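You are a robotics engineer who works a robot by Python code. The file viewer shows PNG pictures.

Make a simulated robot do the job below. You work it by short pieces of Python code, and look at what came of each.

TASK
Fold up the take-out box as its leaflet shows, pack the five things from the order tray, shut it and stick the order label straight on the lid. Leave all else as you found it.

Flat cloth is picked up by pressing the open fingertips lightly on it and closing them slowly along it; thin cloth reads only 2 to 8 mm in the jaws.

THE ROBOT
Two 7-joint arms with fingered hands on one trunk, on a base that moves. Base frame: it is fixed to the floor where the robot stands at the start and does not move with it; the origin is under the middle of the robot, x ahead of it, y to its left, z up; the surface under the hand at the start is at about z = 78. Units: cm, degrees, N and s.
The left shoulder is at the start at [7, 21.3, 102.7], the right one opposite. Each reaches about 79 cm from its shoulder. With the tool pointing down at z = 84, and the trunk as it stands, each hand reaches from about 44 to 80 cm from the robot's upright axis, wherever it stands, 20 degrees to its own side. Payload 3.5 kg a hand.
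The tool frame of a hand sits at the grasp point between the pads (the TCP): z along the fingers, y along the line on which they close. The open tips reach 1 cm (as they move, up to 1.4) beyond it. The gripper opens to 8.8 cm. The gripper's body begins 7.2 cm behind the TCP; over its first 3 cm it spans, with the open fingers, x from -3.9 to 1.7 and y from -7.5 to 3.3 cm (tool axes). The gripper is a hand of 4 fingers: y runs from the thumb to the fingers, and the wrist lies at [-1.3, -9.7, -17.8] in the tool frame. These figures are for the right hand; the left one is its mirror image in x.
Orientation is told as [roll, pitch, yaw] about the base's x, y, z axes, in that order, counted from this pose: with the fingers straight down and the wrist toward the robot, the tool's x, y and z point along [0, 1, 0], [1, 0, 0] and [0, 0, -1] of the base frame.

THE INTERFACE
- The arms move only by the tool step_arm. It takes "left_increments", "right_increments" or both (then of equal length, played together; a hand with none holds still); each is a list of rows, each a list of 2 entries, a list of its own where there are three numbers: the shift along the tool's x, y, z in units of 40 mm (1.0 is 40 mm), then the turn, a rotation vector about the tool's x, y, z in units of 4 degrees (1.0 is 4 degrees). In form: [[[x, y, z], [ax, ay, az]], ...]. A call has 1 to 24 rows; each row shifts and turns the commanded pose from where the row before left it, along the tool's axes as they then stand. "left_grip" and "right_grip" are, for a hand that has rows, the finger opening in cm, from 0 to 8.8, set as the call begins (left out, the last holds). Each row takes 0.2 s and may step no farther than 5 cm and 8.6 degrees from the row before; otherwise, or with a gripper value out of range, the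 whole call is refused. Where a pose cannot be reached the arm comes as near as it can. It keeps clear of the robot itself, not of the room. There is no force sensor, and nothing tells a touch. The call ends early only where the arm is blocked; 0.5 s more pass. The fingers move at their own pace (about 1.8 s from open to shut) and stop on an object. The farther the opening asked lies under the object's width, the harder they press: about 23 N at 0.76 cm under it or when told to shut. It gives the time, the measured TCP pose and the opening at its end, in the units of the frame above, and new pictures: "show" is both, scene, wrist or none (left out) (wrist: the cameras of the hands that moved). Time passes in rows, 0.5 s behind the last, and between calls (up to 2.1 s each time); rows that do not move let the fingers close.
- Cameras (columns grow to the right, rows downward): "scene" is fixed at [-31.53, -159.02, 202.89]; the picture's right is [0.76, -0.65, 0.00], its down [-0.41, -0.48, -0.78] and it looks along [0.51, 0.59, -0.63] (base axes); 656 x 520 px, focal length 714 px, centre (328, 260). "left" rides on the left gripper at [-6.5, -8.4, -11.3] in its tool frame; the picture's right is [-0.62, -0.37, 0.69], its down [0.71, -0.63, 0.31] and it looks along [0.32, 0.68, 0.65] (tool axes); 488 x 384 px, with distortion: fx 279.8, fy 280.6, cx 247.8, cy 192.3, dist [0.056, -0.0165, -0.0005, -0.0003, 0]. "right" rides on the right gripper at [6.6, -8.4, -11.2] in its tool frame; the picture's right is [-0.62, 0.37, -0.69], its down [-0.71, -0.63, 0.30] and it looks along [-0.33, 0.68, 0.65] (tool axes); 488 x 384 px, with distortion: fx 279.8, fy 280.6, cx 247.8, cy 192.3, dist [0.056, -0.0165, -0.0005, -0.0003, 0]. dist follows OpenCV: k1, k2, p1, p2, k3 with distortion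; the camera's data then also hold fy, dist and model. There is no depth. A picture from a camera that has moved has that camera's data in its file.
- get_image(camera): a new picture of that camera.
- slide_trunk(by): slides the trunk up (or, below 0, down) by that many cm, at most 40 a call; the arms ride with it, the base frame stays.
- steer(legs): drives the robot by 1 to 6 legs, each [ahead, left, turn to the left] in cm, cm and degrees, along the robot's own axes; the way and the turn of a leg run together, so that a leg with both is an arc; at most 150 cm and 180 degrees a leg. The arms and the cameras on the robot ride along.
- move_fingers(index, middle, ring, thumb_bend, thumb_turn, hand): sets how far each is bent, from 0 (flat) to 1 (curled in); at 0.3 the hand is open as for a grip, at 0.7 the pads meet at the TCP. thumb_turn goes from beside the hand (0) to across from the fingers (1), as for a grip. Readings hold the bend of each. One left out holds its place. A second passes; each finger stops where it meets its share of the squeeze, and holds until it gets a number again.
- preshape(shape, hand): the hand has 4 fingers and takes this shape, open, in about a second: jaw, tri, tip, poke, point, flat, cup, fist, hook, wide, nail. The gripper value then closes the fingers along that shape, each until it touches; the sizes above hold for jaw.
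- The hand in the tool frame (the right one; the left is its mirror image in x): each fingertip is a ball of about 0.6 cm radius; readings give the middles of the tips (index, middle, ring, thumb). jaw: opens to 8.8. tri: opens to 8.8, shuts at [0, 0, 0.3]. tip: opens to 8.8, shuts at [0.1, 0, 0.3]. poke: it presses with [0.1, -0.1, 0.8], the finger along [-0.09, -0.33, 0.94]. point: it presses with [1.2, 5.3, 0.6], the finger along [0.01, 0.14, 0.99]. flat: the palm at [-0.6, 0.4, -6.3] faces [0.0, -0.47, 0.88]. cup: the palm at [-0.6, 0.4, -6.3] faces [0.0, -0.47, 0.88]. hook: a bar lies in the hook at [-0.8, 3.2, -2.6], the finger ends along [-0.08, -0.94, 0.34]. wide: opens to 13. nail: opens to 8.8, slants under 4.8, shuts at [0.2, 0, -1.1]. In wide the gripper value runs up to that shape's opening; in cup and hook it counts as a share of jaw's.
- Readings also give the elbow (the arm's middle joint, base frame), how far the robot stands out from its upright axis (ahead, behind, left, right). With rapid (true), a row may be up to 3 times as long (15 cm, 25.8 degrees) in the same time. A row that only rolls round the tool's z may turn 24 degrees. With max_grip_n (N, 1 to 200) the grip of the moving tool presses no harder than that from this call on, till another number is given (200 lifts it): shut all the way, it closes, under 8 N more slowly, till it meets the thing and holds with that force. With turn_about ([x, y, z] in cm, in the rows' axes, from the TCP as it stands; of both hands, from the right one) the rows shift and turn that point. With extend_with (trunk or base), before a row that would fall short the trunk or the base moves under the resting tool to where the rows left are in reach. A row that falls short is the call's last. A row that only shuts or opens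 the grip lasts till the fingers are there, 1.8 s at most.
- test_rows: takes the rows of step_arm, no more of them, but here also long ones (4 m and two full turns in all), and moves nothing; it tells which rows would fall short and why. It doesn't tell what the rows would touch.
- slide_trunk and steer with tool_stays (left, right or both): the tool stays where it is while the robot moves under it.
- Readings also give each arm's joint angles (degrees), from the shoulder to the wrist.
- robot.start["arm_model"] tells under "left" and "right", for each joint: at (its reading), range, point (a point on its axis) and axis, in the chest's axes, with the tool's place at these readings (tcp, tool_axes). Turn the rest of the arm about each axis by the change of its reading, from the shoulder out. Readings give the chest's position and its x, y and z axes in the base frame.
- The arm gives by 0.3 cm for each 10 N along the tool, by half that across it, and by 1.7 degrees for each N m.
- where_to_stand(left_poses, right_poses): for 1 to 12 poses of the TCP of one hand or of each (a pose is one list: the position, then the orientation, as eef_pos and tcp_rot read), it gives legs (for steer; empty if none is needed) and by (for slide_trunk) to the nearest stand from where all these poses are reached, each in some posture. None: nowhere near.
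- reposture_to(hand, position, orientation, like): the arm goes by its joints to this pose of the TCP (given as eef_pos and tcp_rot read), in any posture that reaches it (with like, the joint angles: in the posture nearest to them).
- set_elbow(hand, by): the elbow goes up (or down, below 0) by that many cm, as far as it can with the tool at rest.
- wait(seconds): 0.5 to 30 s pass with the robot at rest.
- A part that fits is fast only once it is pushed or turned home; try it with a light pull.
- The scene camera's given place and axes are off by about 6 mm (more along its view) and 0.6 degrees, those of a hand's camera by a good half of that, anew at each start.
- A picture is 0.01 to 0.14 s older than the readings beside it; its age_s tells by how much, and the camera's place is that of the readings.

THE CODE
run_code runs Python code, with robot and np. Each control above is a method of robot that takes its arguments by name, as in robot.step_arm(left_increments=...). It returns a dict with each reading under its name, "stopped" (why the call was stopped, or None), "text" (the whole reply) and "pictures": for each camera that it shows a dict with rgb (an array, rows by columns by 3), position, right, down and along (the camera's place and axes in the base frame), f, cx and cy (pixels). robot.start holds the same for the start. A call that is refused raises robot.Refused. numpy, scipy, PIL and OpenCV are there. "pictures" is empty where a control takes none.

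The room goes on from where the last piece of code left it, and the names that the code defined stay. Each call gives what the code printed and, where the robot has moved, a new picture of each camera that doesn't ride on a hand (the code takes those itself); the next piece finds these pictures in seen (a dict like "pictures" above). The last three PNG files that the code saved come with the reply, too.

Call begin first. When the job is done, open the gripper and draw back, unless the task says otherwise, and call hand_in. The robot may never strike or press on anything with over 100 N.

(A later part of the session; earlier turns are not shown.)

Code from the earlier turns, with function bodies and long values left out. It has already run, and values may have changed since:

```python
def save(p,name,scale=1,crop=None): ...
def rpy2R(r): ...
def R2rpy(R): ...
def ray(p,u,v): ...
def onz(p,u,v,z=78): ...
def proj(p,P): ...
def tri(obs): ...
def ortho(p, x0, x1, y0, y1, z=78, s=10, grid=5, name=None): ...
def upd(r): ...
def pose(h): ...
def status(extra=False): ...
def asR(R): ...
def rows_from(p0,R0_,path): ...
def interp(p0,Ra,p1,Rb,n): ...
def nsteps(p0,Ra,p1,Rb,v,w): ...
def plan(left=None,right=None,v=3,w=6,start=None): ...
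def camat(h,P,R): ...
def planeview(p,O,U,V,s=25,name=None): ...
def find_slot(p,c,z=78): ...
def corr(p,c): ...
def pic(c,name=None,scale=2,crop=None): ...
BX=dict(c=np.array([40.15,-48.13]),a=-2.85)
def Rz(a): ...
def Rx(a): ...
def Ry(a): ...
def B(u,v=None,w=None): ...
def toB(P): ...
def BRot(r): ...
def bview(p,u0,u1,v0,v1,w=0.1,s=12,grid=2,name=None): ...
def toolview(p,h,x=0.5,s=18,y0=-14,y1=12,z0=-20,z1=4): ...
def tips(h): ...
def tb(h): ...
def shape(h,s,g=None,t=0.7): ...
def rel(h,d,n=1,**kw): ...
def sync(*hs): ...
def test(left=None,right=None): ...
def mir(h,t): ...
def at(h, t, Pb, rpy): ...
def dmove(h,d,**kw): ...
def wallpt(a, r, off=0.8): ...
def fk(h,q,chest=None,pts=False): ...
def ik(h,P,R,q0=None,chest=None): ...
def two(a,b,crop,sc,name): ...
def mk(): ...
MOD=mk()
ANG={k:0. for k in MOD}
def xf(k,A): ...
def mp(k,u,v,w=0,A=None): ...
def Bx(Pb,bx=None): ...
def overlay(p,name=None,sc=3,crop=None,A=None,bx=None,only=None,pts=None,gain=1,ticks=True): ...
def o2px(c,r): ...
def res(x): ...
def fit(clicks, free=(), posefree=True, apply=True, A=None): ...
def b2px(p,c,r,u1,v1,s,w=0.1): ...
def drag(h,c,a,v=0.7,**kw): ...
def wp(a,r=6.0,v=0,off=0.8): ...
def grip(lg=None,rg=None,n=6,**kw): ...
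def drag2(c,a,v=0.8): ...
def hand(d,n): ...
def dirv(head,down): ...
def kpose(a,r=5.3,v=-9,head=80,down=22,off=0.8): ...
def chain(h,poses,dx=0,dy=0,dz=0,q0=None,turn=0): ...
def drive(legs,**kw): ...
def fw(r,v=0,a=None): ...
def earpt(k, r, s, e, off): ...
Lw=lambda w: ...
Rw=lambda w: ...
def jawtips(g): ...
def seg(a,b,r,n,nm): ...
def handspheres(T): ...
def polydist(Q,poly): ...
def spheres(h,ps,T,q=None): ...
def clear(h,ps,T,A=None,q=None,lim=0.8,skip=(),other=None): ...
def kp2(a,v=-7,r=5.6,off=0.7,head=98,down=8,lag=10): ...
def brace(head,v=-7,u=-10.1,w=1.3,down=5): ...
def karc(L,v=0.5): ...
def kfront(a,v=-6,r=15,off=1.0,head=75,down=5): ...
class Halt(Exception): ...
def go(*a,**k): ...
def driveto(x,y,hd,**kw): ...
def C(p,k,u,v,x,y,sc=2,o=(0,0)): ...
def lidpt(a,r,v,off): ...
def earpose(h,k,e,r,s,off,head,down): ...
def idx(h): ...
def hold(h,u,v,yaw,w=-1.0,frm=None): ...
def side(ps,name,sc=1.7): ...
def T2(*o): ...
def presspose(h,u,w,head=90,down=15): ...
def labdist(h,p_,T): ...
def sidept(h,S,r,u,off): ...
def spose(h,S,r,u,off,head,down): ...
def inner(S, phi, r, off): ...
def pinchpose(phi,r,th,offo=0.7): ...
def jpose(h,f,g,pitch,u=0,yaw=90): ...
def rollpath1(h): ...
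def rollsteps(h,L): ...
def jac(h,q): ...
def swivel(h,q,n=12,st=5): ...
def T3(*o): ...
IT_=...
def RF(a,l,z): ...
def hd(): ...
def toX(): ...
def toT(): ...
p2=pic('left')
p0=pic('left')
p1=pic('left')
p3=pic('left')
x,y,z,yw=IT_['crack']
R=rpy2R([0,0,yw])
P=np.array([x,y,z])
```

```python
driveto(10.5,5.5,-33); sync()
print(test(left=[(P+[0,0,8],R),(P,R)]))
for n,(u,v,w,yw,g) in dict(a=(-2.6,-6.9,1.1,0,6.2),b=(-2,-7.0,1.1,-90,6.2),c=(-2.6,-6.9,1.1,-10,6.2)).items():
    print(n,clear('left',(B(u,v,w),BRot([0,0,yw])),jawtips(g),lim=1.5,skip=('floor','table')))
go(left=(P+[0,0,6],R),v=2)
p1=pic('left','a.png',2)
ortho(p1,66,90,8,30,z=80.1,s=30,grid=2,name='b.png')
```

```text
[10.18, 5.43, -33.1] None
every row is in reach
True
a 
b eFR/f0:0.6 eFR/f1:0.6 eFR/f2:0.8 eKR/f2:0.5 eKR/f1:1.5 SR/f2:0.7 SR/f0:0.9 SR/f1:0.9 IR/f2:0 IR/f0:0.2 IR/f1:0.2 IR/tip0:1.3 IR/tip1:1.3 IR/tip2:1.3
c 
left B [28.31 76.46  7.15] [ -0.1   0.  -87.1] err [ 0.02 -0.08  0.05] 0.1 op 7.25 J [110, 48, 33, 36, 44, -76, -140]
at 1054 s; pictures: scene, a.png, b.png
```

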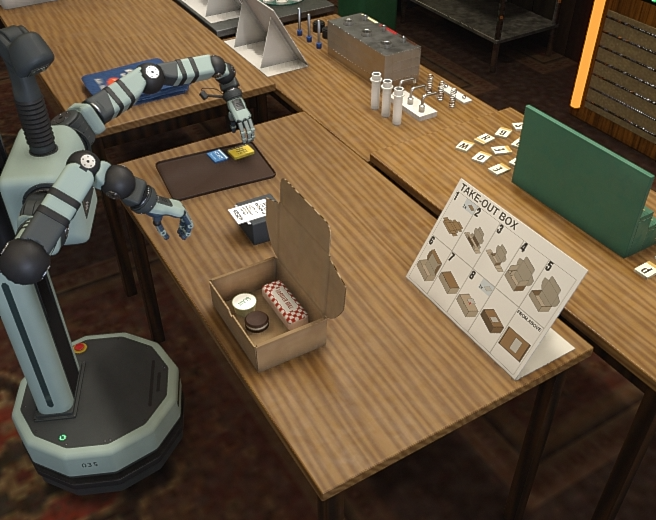

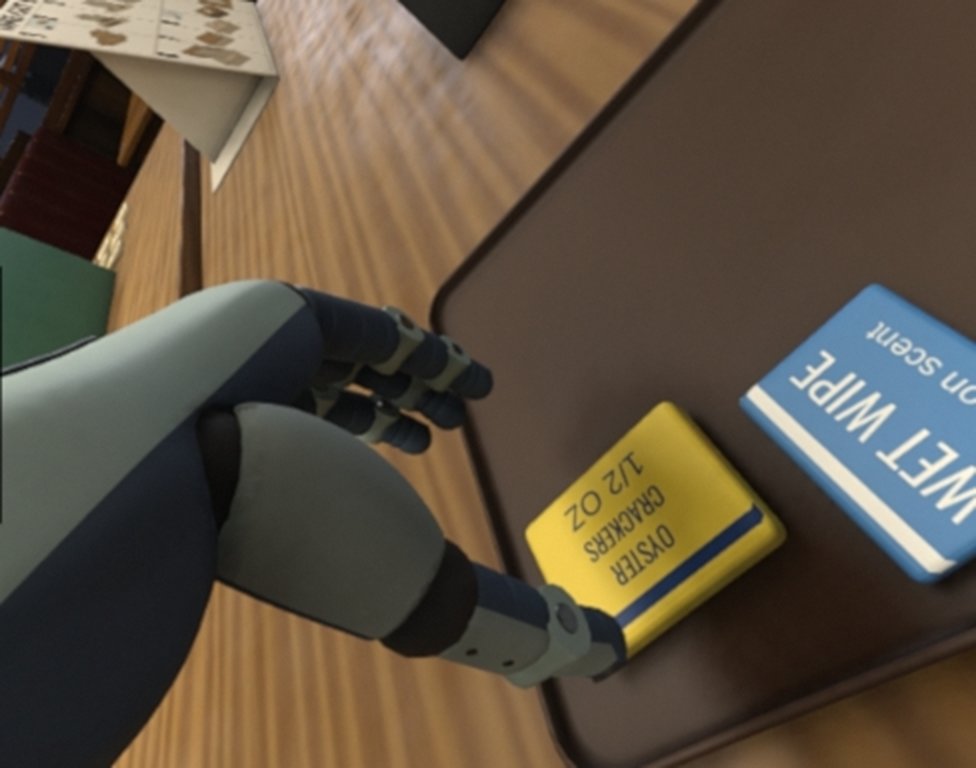

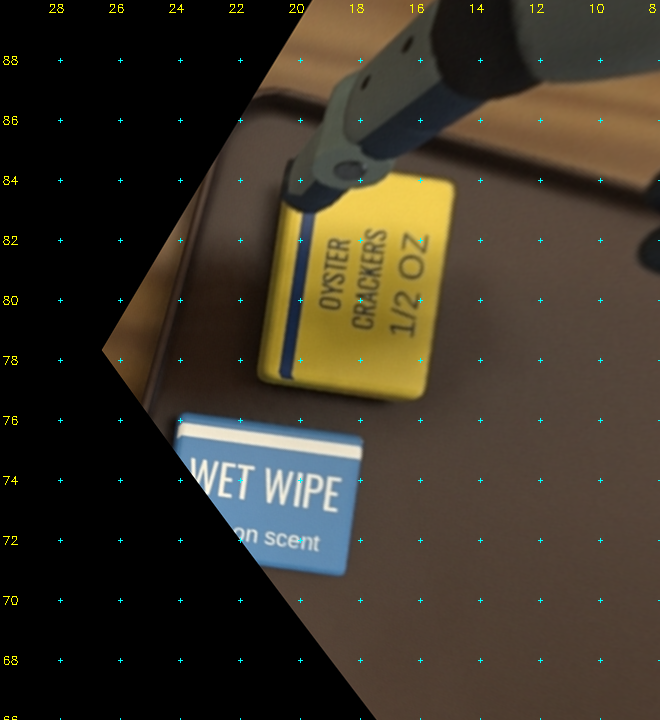

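```python
R=rpy2R([0,0,-97.5]); P=np.array([80.25,18.0,79.55])
go(left=(P+[0,0,2],R),v=0.8,touch=True)
go(left=(P,R),v=0.3,touch=True)
z0=pose('left')[0][2]
grip(lg=0,n=7,max_grip_n=6)
print(tips('left'))
p1=pic('left')
go(left=(P+[0,0,2.5],R),v=0.5)
go(left=(P+[-3,0,10],R),v=1.5)
p2=pic('left'); side([p1,p2],'l.png')
```

```text
left B [27.94 76.69  3.25] [ -0.2   0.1 -87.5] err [0.04 0.02 0.  ] 0.2 op 7.25 J [105, 50, 37, 37, 41, -72, -140]
left B [28.06 76.7   1.13] [ -0.1   0.1 -87.5] err [ 0.16  0.03 -0.12] 0.1 op 7.25 J [101, 50, 39, 35, 40, -72, -140]
open 4.72 2.13 None
[[79.6  15.71 79.17]
 [81.   15.52 79.12]
 [82.35 15.31 79.41]
 [80.76 21.53 79.16]]
left B [27.93 76.68  3.69] [ -0.1   0.1 -87.5] err [ 0.03  0.01 -0.06] 0.1 op 4.44 J [106, 50, 36, 37, 42, -73, -140]
left B [24.83 76.1  11.17] [  0.    0.  -87.7] err [-0.12 -0.05 -0.08] 0.2 op 4.47 J [127, 54, 32, 52, 58, -67, -146]
at 1062 s; pictures: scene, l.png
```

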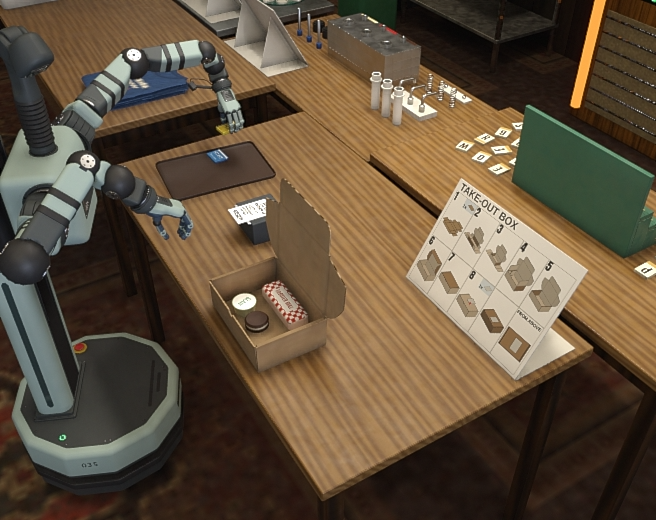

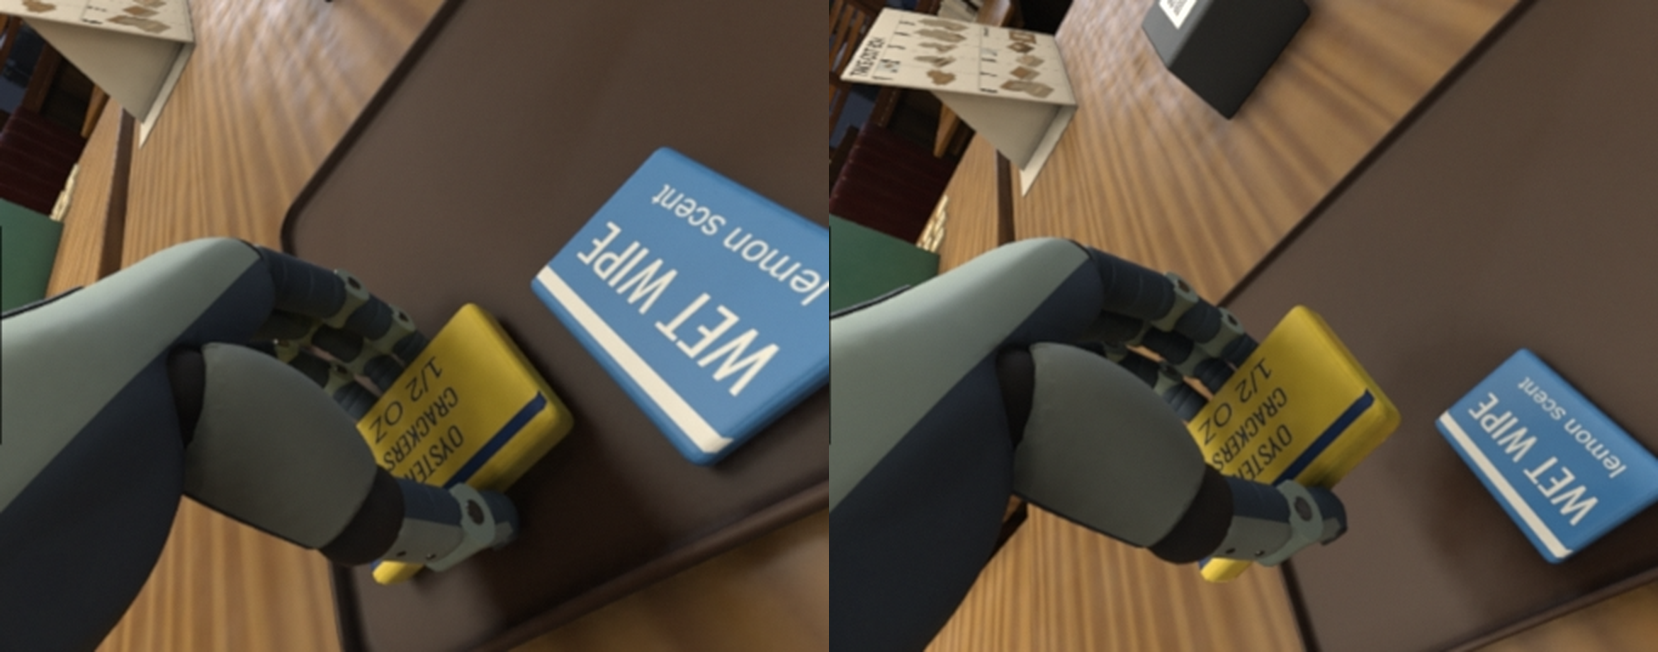

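```python
go(left=(RF(47,12,96),[0,0,hd()-10]),v=2,w=6)
toX()
R=BRot([0,0,0])
go(left=(B(-2.2,-7.0,12),R),v=1.5)
go(left=(B(-2.2,-7.0,5),R),v=1.0,touch=True)
p0=pic('left'); overlay(p0,'a.png',sc=2,gain=1.4)
go(left=(B(-2.2,-7.0,2.2),R),v=0.6,touch=True)
go(left=(B(-2.2,-7.0,1.1),R),v=0.3,touch=True)
p1=pic('left'); overlay(p1,'b.png',sc=2,gain=1.4)
```

```text
left B [ 9.29 44.77 17.92] [  0.   -0.1 -33.1] err [0.27 0.04 0.22] 0.1 op 4.47 J [134, 37, 70, 122, 68, 2, -15]
[-9.84, -8.62, -9.7] None
[-14.6, -50.56, -9.7] None
left B [-2.16 -6.88 12.02] [ 0.1 -0.1 -0. ] err [0.04 0.12 0.02] 0.1 op 4.26 J [123, 7, 68, 101, 69, 8, 3]
left B [-2.09 -7.21  4.96] [ 0.1 -0.1 -0. ] err [ 0.11 -0.21 -0.04] 0.1 op 4.27 J [116, 4, 63, 101, 64, 16, 5]
left B [-2.31 -7.22  2.19] [-0.  -0.1  0. ] err [-0.11 -0.22 -0.01] 0.1 op 4.27 J [112, 4, 62, 100, 63, 20, 5]
left B [-2.19 -7.    0.99] [ 0.1 -0.1 -0. ] err [ 0.01 -0.   -0.11] 0.1 op 4.27 J [111, 4, 60, 100, 62, 21, 5]
at 1080 s; pictures: scene, a.png, b.png
```

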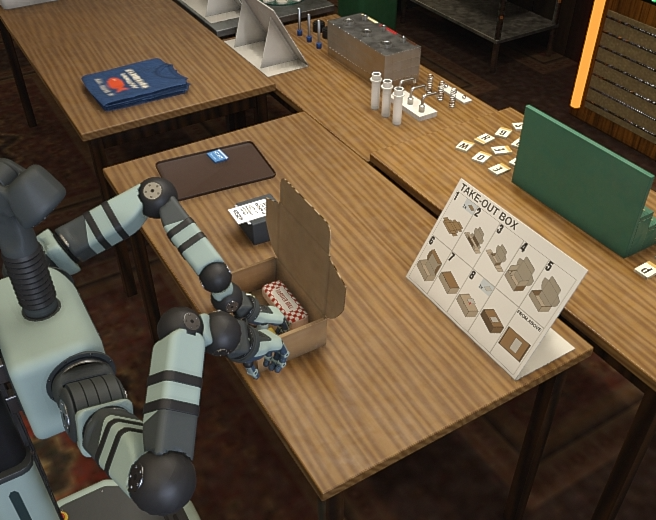

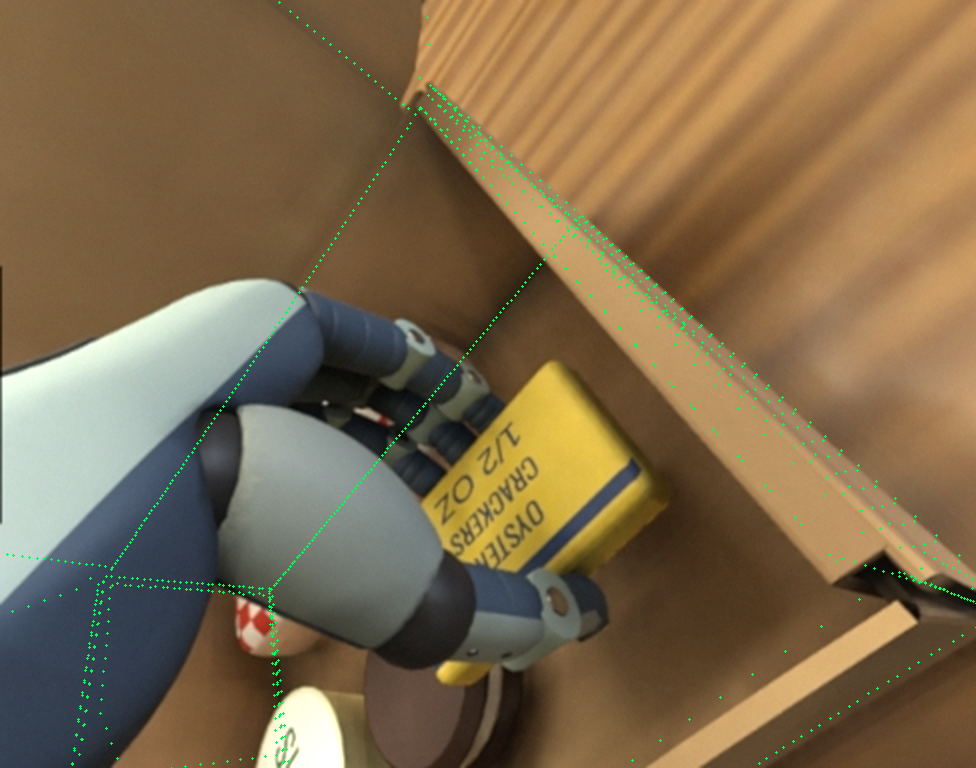

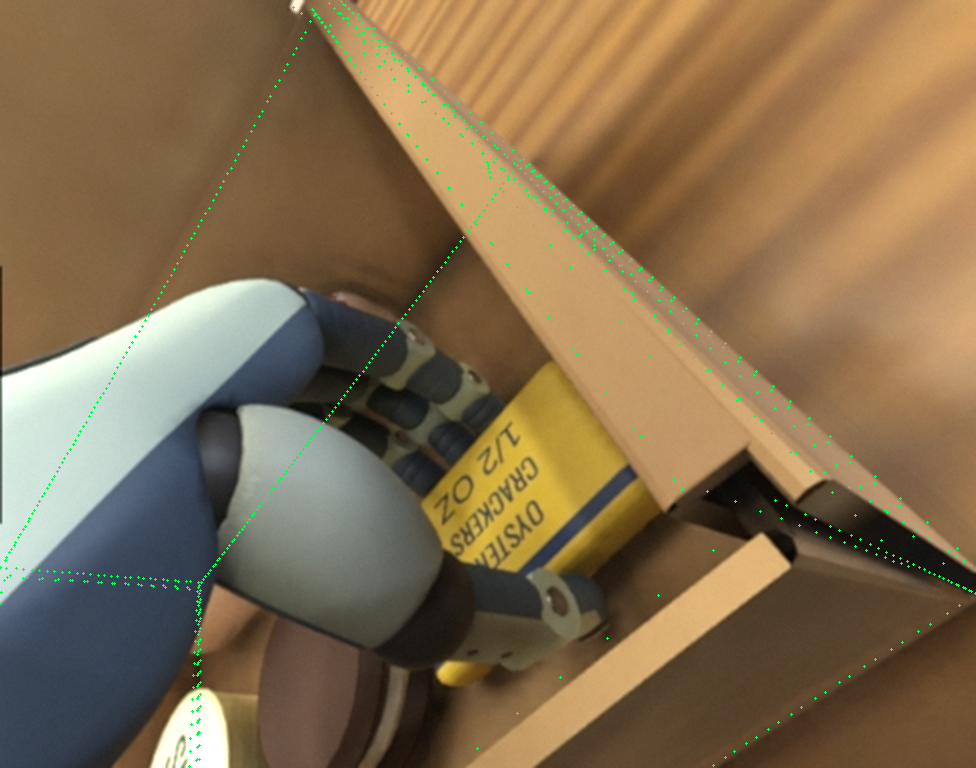

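```python
grip(lg=6.0,n=4)
go(left=(B(-2.5,-7.0,6),R),v=0.6,touch=True)
go(left=(B(-3,-2,15),R),v=1.5)
p3=pic('left'); bview(p3,-11,11,-15,15,w=1.6,s=24,grid=2,name='a.png')
go(left=(RF(47,12,96),[0,0,hd()-10]),v=2)
shape('left','jaw',6.5)
toT()
x,y,z,yw=IT_['wipe']; 
R=rpy2R([0,0,yw]); P=np.array([x,y,z])
print(test(left=[(P+[0,0,6],R),(P,R)]), chain('left',[(P+[0,0,6],R),(P,R)]))
```

```text
open 6.1 2.13 None
left B [-2.4  -6.97  5.93] [-0.  -0.1  0. ] err [ 0.1   0.03 -0.07] 0.1 op 6.0 J [117, 5, 64, 102, 65, 16, 5]
left B [-2.84 -2.08 14.99] [-0.  -0.1  0. ] err [ 0.16 -0.08 -0.01] 0.1 op 6.0 J [128, 16, 69, 108, 69, 6, 0]
left B [-6.7   4.78 17.62] [-0.3 -0.2 -9.9] err [-0.02 -0.15 -0.08] 0.4 op 6.0 J [134, 36, 70, 122, 67, 3, -14]
[-8.12, -1.95, -9.9] None
[7.15, 2.05, -31.8] None
every row is in reach
True [([127, 86, 60, 99, 65, 19, -57], np.float64(0.0), 19), ([119, 87, 54, 99, 52, 21, -59], np.float64(0.0), 32)]
at 1096 s; pictures: scene, a.png
```

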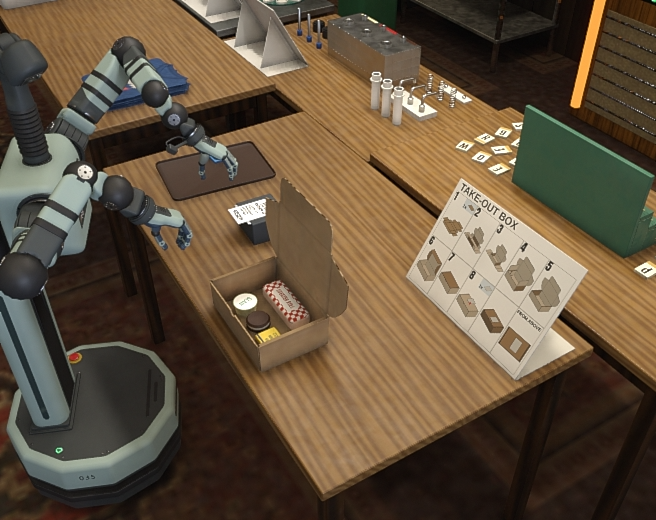

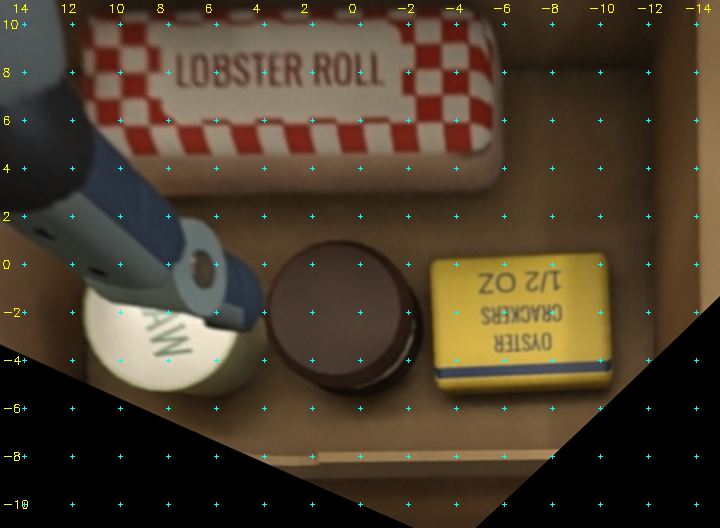

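```python
BX['c']=B(0.5,0,0)[:2]; BX['a']=-9
go(left=(P+[0,0,5],R),v=2)
p1=pic('left','a.png',2)
ortho(p1,62,86,10,32,z=79.5,s=30,grid=2,name='b.png')
```

```text
left B [21.58 78.34  5.79] [-0.4  0.1  2.2] err [ 0.14  0.22 -0.11] 0.5 op 6.47 J [135, 87, 49, 100, 63, 18, -57]
at 1101 s; pictures: scene, a.png, b.png
```

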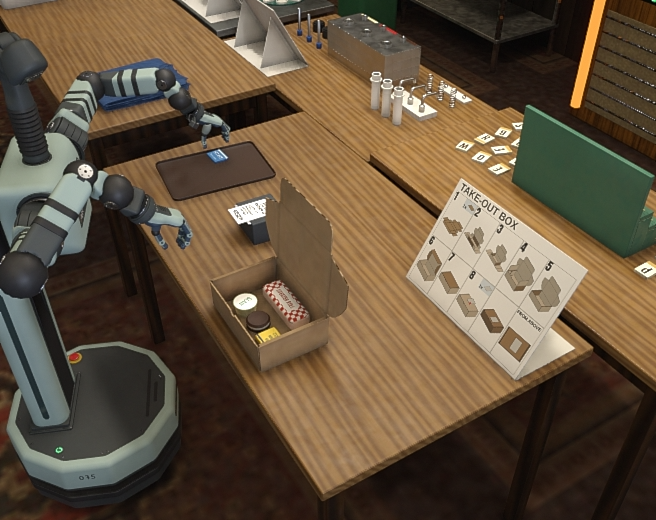

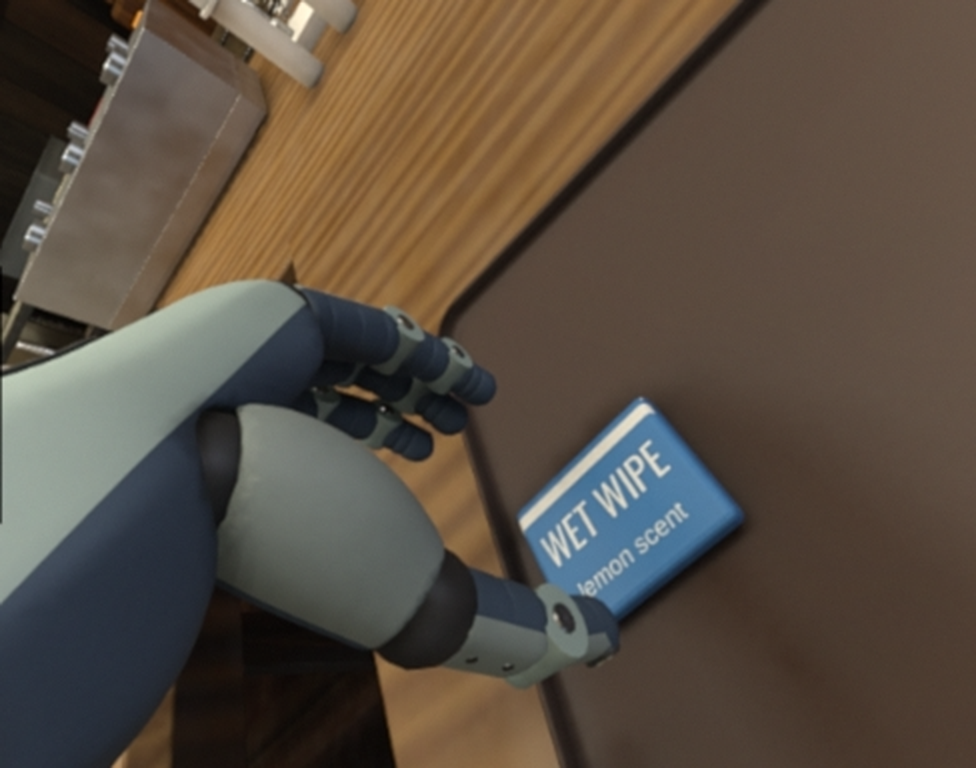

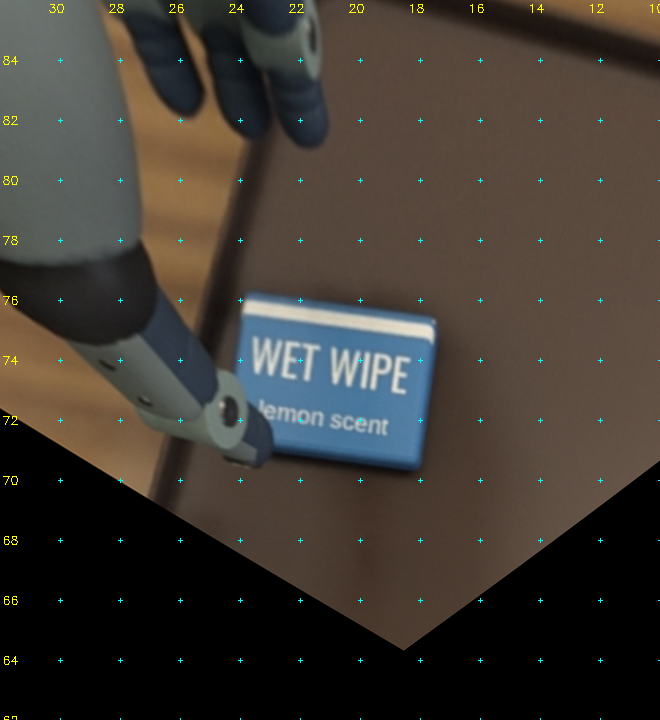

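```python
R=rpy2R([0,0,-7.3]); P=np.array([73.4,20.55,79.42])
go(left=(P+[0,0,1.8],R),v=0.8,touch=True)
go(left=(P,R),v=0.3,touch=True)
z0=pose('left')[0][2]
grip(lg=0,n=8,max_grip_n=5)
print(tips('left'))
p1=pic('left')
go(left=(P+[0,0,2.5],R),v=0.5)
p2=pic('left'); side([p1,p2],'l.png')
```

```text
left B [21.52 77.49  2.92] [-0.  -0.2  1.6] err [-0.05 -0.14  0.  ] 0.2 op 6.47 J [132, 86, 47, 100, 58, 20, -57]
left B [21.62 77.55  1.01] [ 0.1 -0.1  1.6] err [ 0.04 -0.08 -0.11] 0.2 op 6.47 J [129, 86, 45, 100, 53, 21, -57]
open 4.56 2.13 None
[[76.17 19.61 78.99]
 [76.5  20.95 79.05]
 [76.54 22.41 79.27]
 [70.5  20.88 79.12]]
left B [21.61 77.52  3.55] [ 0.  -0.1  1.6] err [ 0.04 -0.11 -0.07] 0.1 op 4.53 J [132, 86, 47, 100, 59, 20, -57]
at 1108 s; pictures: scene, l.png
```

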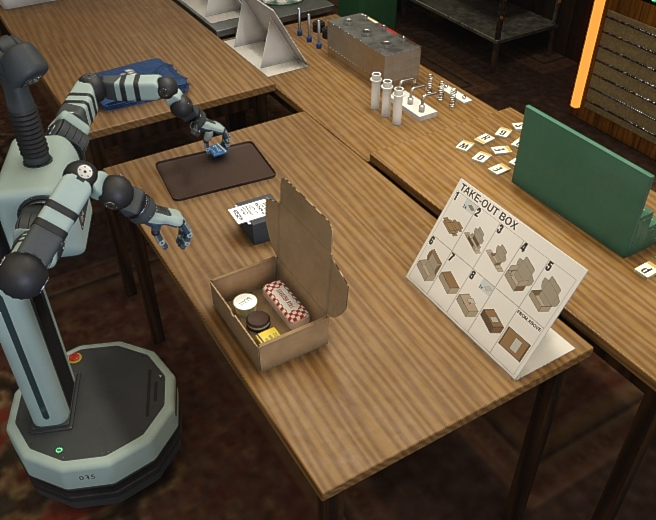

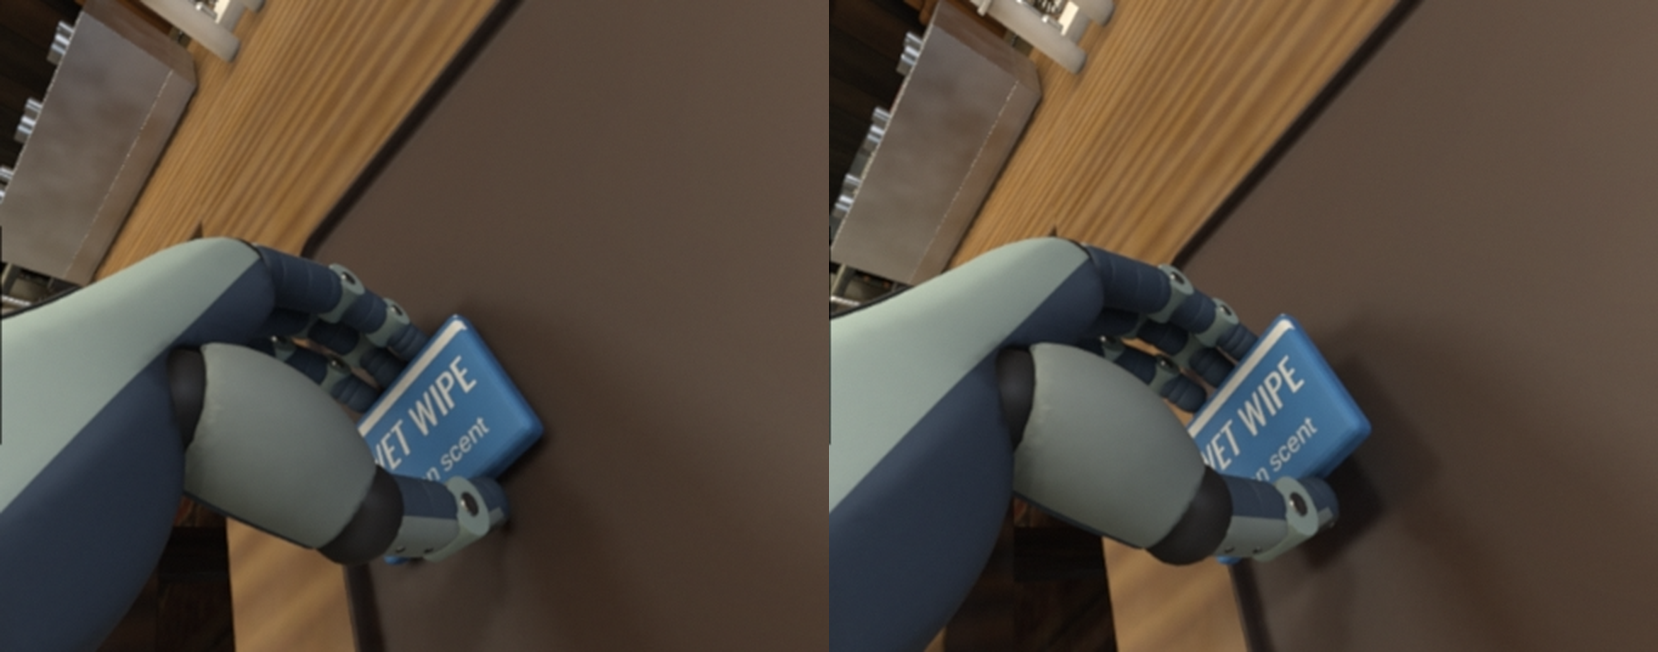

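```python
go(left=(P+[-2,0,10],R),v=1.2)
go(left=(RF(47,12,96),[0,0,hd()-10]),v=2,w=6)
toX()
R=BRot([0,0,0])
go(left=(B(-2.85,-7.05,12),R),v=1.5)
go(left=(B(-2.85,-7.05,6),R),v=1.0,touch=True)
p0=pic('left'); bview(p0,-11,11,-15,15,w=1.7,s=24,grid=2,name='a.png')
go(left=(B(-2.85,-7.05,3.3),R),v=0.5,touch=True)
p1=pic('left'); save(p1,'b.png',2)
```

```text
left B [19.59 77.29 11.1 ] [-0.  -0.2  1.6] err [-0.01 -0.03 -0.02] 0.2 op 4.52 J [143, 86, 54, 104, 77, 17, -52]
left B [ 6.98 42.1  17.83] [ -0.2   0.1 -32.8] err [-0.03  0.26  0.13] 0.2 op 4.58 J [138, 36, 65, 122, 64, 1, -14]
[-9.47, -8.11, -10.4] None
[-14.13, -52.57, -9.7] None
left B [-2.88 -6.94 11.87] [ 0.1 -0.1  0.1] err [-0.03  0.11 -0.13] 0.2 op 4.56 J [128, 9, 64, 106, 65, 6, 6]
left B [-2.83 -6.95  5.87] [ 0.1 -0.2  0.1] err [ 0.02  0.1  -0.13] 0.2 op 4.55 J [121, 8, 60, 106, 62, 14, 8]
left B [-2.69 -7.14  3.3 ] [ 0.1 -0.2 -0. ] err [ 0.16 -0.09  0.  ] 0.2 op 4.57 J [118, 6, 58, 106, 61, 18, 8]
at 1126 s; pictures: scene, a.png, b.png
```

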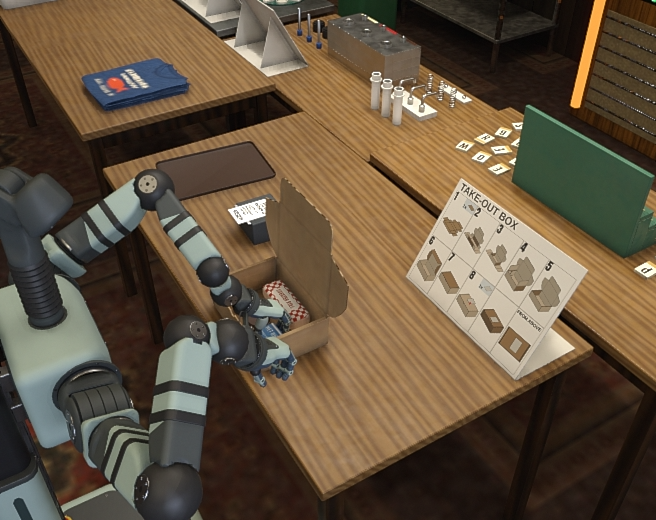

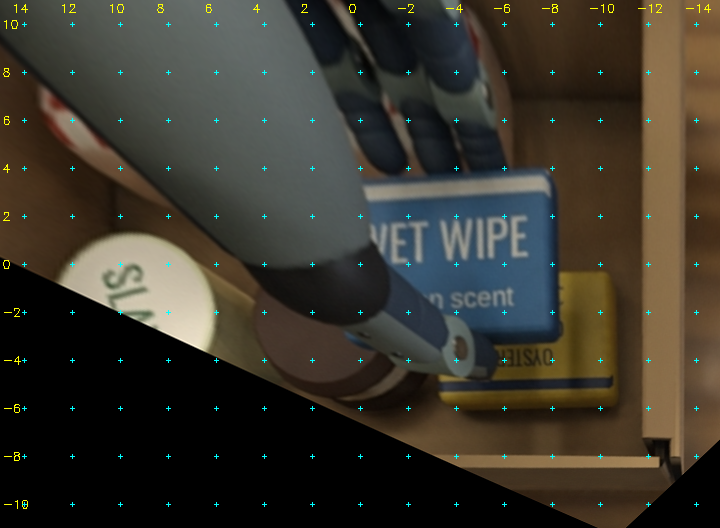

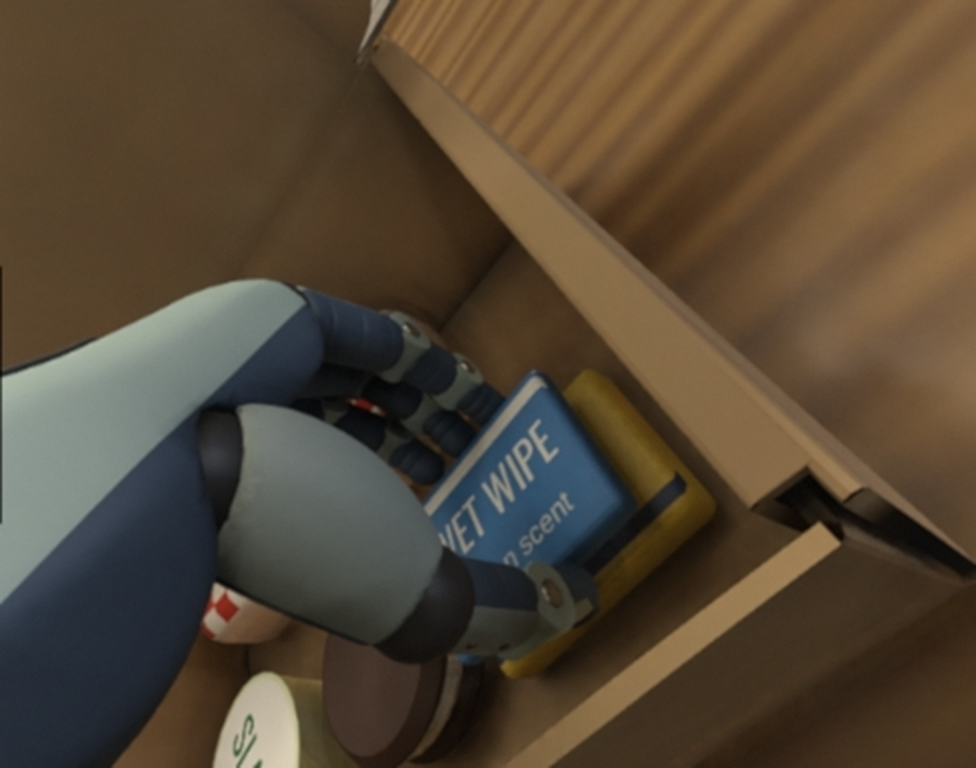

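```python
go(left=(B(-2.95,-7.35,2.55),R),v=0.25,touch=True)
grip(lg=5.8,n=4)
go(left=(B(-2.95,-7.35,7),R),v=0.6,touch=True)
go(left=[(B(-4,-3,14),R),(B(-8,12,17),BRot([0,0,-45]))],v=1.5)
go(right=(B(-10,-19,18),BRot([0,0,50])),v=1.5)
p1=pic('left'); p2=pic('right')
overlay(p1,'l.png',sc=2,gain=1.3); overlay(p2,'r.png',sc=2,gain=1.3)
```

```text
left B [-2.89 -7.33  2.6 ] [ 0.1 -0.2  0.1] err [0.06 0.02 0.05] 0.2 op 4.59 J [117, 6, 58, 105, 61, 18, 9]
open 6.03 2.13 None
left B [-2.74 -7.29  7.09] [ 0.1 -0.2  0.1] err [0.21 0.06 0.09] 0.2 op 6.03 J [122, 8, 62, 106, 64, 13, 8]
left B [-7.77 12.11 17.03] [  0.1  -0.2 -45.2] err [0.23 0.11 0.03] 0.3 op 6.03 J [139, 63, 60, 119, 54, -17, -71]
right B [-10.   -18.6   18.05] [ 0.  -0.1 49.6] err [-0.    0.4   0.05] 0.4 op 2.13 J [137, 45, 64, 122, 46, -14, -55]
at 1139 s; pictures: scene, l.png, r.png
```

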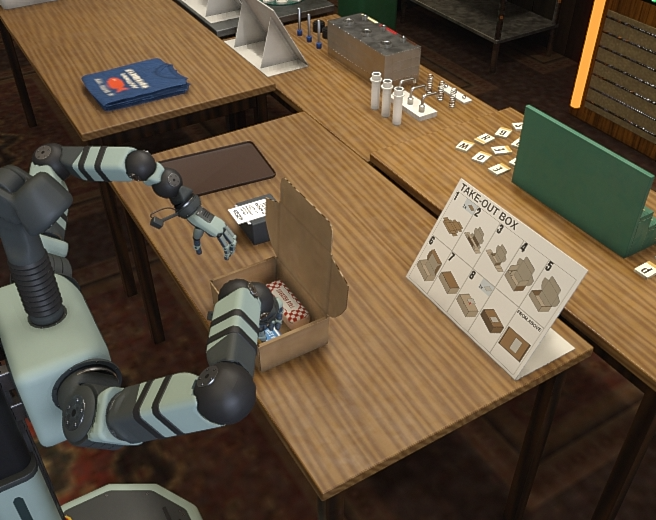

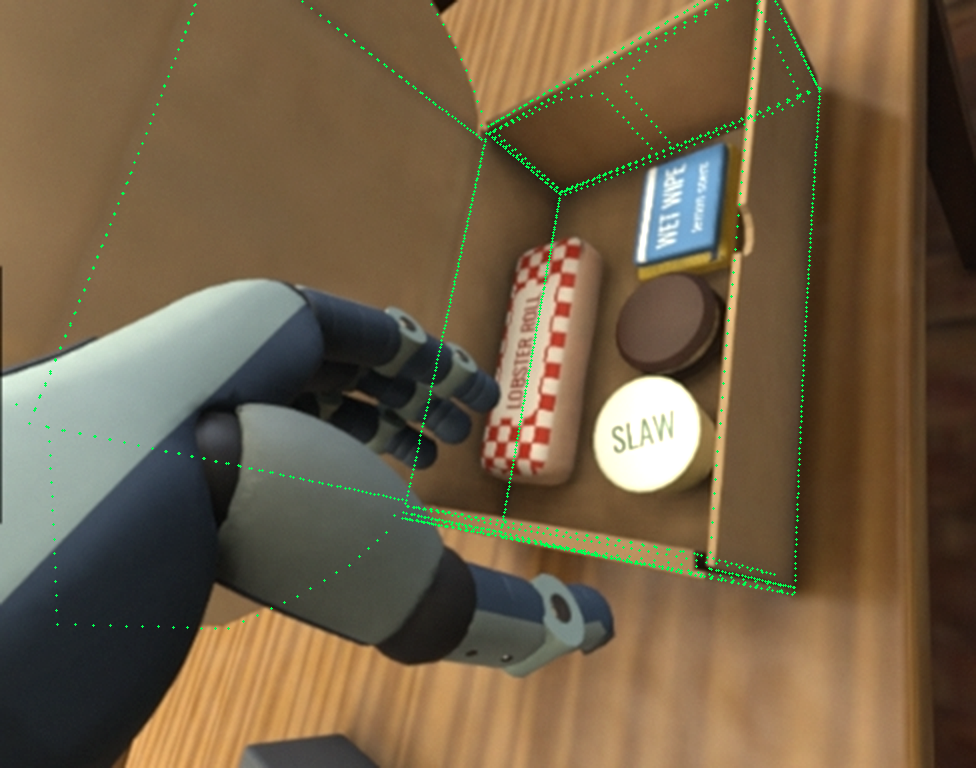

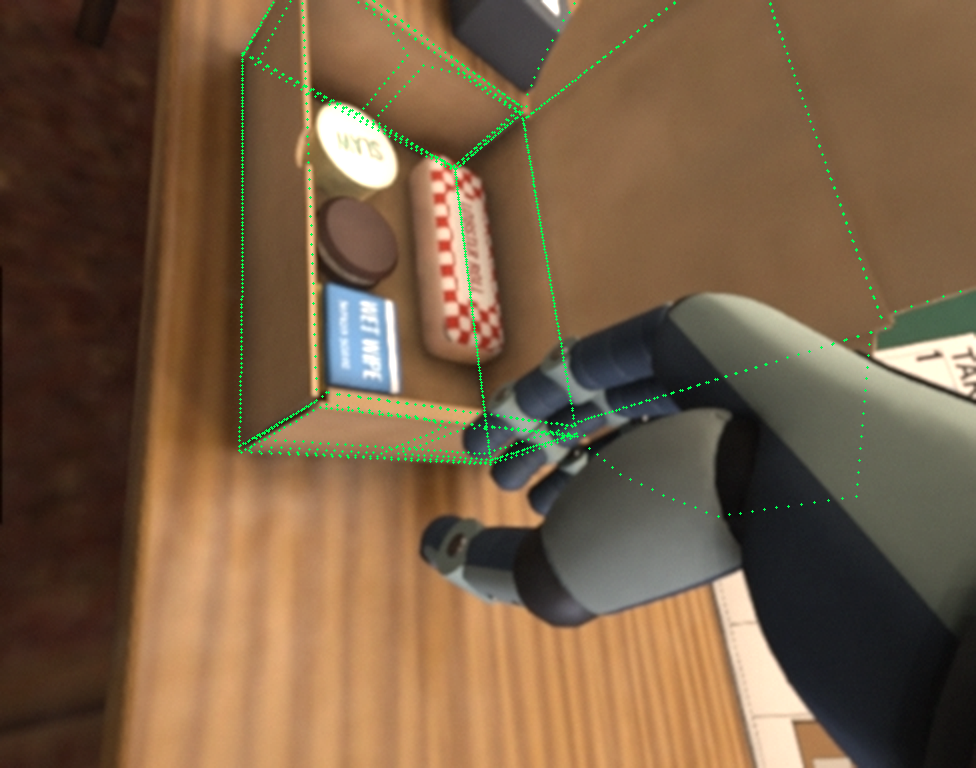

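```python
for k in ['lid','T','DL','DR']: print(k,MOD[k])
go(left=(B(-12,14,20),BRot([0,0,-30])),right=(B(-12,-28,20),BRot([0,0,30])),v=2)
p=B(-54,0,0); driveto(p[0],p[1],BX['a']); sync()
go(left=(B(-12,22,26),BRot([0,-25,-50])),right=(B(-12,-22,26),BRot([0,-25,50])),v=2)
p1=pic('left'); p2=pic('right')
overlay(p1,'l.png',sc=2,gain=1.3); overlay(p2,'r.png',sc=2,gain=1.3)
```

```text
lid ('K', (17.2, 0), (0, -1, 0), [(17.2, -12.4), (34.6, -12.4), (34.6, 12.4), (17.2, 12.4)])
T ('lid', (34.6, 0), (0, -1, 0), [(34.6, -11.8), (41, -11.8), (42.1, -11.2), (42.5, -10.2), (42.5, 10.2), (42.1, 11.2), (41, 11.8), (34.6, 11.8)])
DL ('lid', (0, 12.4), (1, 0, 0), [(17.5, 12.4), (18, 14.3), (19.8, 16.3), (22.2, 18), (25, 19.6), (31.4, 19.6), (34, 12.4)])
DR ('lid', (0, -12.4), (-1, 0, 0), [(17.5, -12.4), (18, -14.3), (19.8, -16.3), (22.2, -18), (25, -19.6), (31.4, -19.6), (34, -12.4)])
left B [-12.06  13.96  19.9 ] [ -0.2   0.1 -29.7] err [-0.06 -0.04 -0.1 ] 0.4 op 6.03 J [150, 68, 62, 130, 66, -14, -51]
right B [-11.88 -27.98  20.02] [ 0.2  0.3 30.1] err [0.12 0.02 0.02] 0.4 op 2.13 J [150, 58, 60, 129, 59, -13, -45]
[-13.69, -44.53, -9.2] None
left B [-12.17  22.01  26.02] [  0.1 -24.9 -49.7] err [-0.17  0.01  0.02] 0.4 op 6.03 J [151, 86, 64, 126, 49, -24, -75]
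right B [-12.03 -21.83  26.05] [ -0.1 -24.8  49.8] err [-0.03  0.17  0.05] 0.3 op 2.13 J [153, 84, 61, 126, 47, -23, -74]
at 1144 s; pictures: scene, l.png, r.png
```

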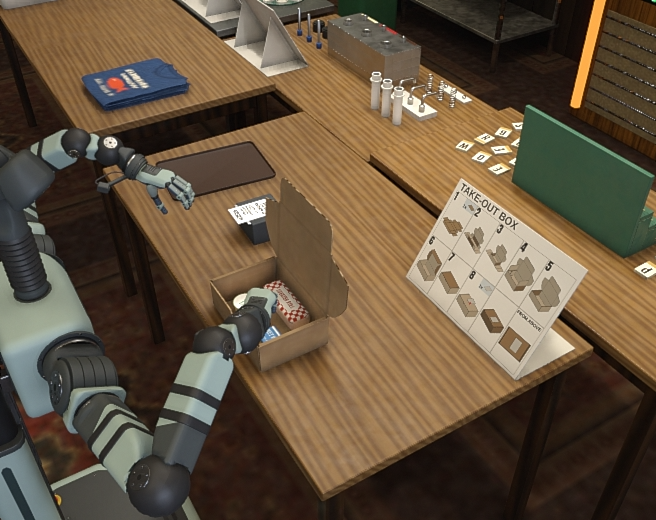

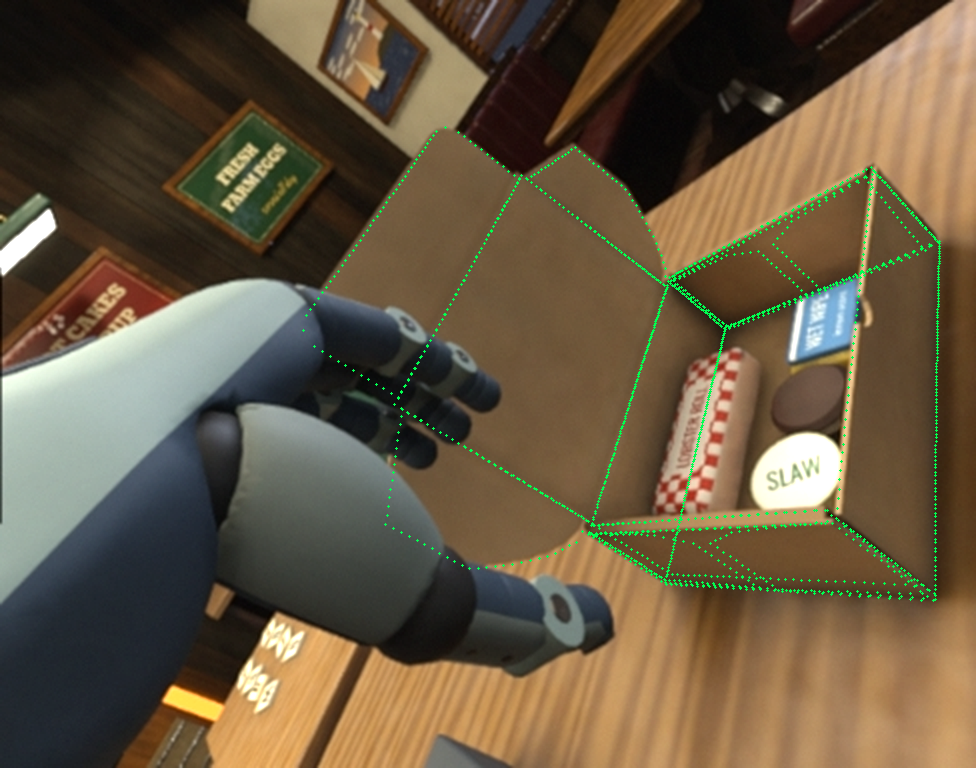

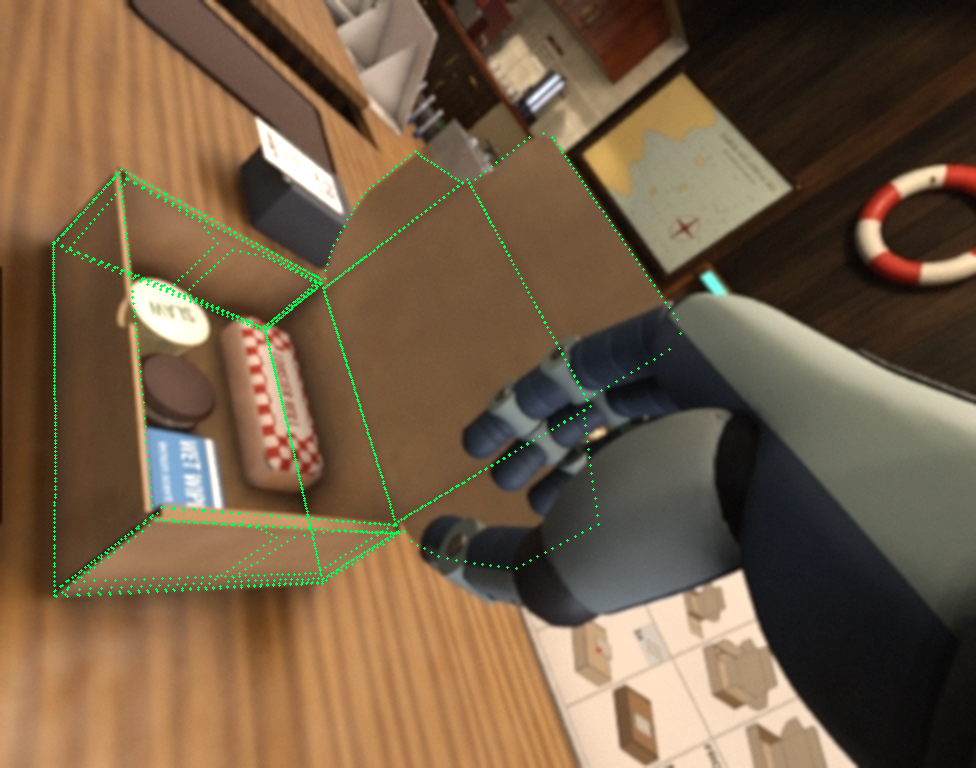

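```python
print(mp('T',40.6,0), mp('lid',17.2,0), mp('DL',29,18.2))
def AA(**k): a=dict(ANG); a.update(k); return a
def tuckpose(tau,pitch,r=6.0,v=0,yaw=0,**k):
    R=BRot([0,pitch,yaw]); Pb=mp('T',34.6+r,v,0,AA(T=tau,**k))
    return (B(*Pb)-R@np.array([0,0,0.3]),R)
TP=[tuckpose(t,p,v=-0.5) for t,p in [(0,-18),(15,-25),(30,-33),(45,-42),(60,-52),(75,-63),(90,-73),(104,-82)]]
ap=[(TP[0][0]+B(-8,-6,8)-B(0,0,0),BRot([0,-20,20])),(TP[0][0]+B(-0.5,0,4)-B(0,0,0),TP[0][1])]
for dz in (0,6,12):
    print(dz); 
    for c in chain('right',ap+TP,dz=dz): print('  ',c)
print(test(right=ap+TP))
```

```text
[10.87  0.   31.44] [9.24 0.   8.1 ] [10.06 18.2  19.87]
0
   ([146, 24, 71, 84, 56, -11, -39], np.float64(0.0), 24)
   ([138, -6, 60, 52, 62, -12, -28], np.float64(0.0), 17)
   ([135, -3, 60, 60, 60, -5, -23], np.float64(0.0), 20)
   ([138, 2, 62, 75, 59, 7, -15], np.float64(0.0), 25)
   ([139, 5, 63, 88, 60, 20, -7], np.float64(0.0), 24)
   ([140, 4, 61, 98, 63, 33, 4], np.float64(0.0), 21)
   ([140, -2, 55, 105, 68, 46, 21], np.float64(0.0), 16)
   ([141, -19, 42, 107, 81, 52, 51], np.float64(0.0), 3)
   ([136, -23, 35, 103, 84, 57, 60], np.float64(3.3), 0)
   ([128, -23, 31, 94, 84, 66, 58], np.float64(6.8), 0)
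6
   ([141, 28, 70, 95, 53, -1, -35], np.float64(0.0), 29)
   ([133, -1, 63, 65, 61, 0, -22], np.float64(0.0), 22)
   ([130, 0, 62, 69, 58, 4, -19], np.float64(0.0), 23)
   ([132, 3, 62, 82, 58, 16, -11], np.float64(0.0), 26)
   ([133, 4, 61, 93, 60, 28, -2], np.float64(0.0), 24)
   ([134, 1, 57, 101, 64, 41, 11], np.float64(0.0), 20)
   ([134, -9, 49, 106, 73, 51, 33], np.float64(0.0), 11)
   ([132, -23, 37, 104, 84, 54, 59], np.float64(1.2), 0)
   ([126, -23, 32, 97, 84, 63, 59], np.float64(5.3), 0)
   ([101, 5, 56, 101, 47, 114, -10], np.float64(0.0), 1)
12
   ([136, 31, 69, 103, 50, 8, -33], np.float64(0.0), 34)
   ([128, 2, 64, 73, 59, 9, -18], np.float64(0.0), 25)
   ([124, 2, 62, 75, 57, 13, -16], np.float64(0.0), 25)
   ([126, 4, 61, 86, 57, 24, -8], np.float64(0.0), 27)
   ([126, 3, 59, 95, 60, 36, 1], np.float64(0.0), 24)
   ([126, -1, 55, 101, 66, 49, 16], np.float64(0.0), 18)
   ([126, -15, 44, 103, 79, 55, 44], np.float64(0.0), 5)
   ([121, -23, 34, 98, 84, 60, 58], np.float64(2.9), 0)
   ([111, -23, 29, 85, 84, 70, 55], np.float64(6.5), 0)
   ([98, -2, 43, 95, 30, 115, -13], np.float64(0.0), 0)
right hand would fall short: row 9, 10 (row 9: the arm would meet the robot's body; short by 1.7 cm and 10.0 degrees; another posture of the arm reaches the last pose; with extend_with the robot looks for a place from which the rows are in reach)
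False
at 1144 s; pictures: scene
```

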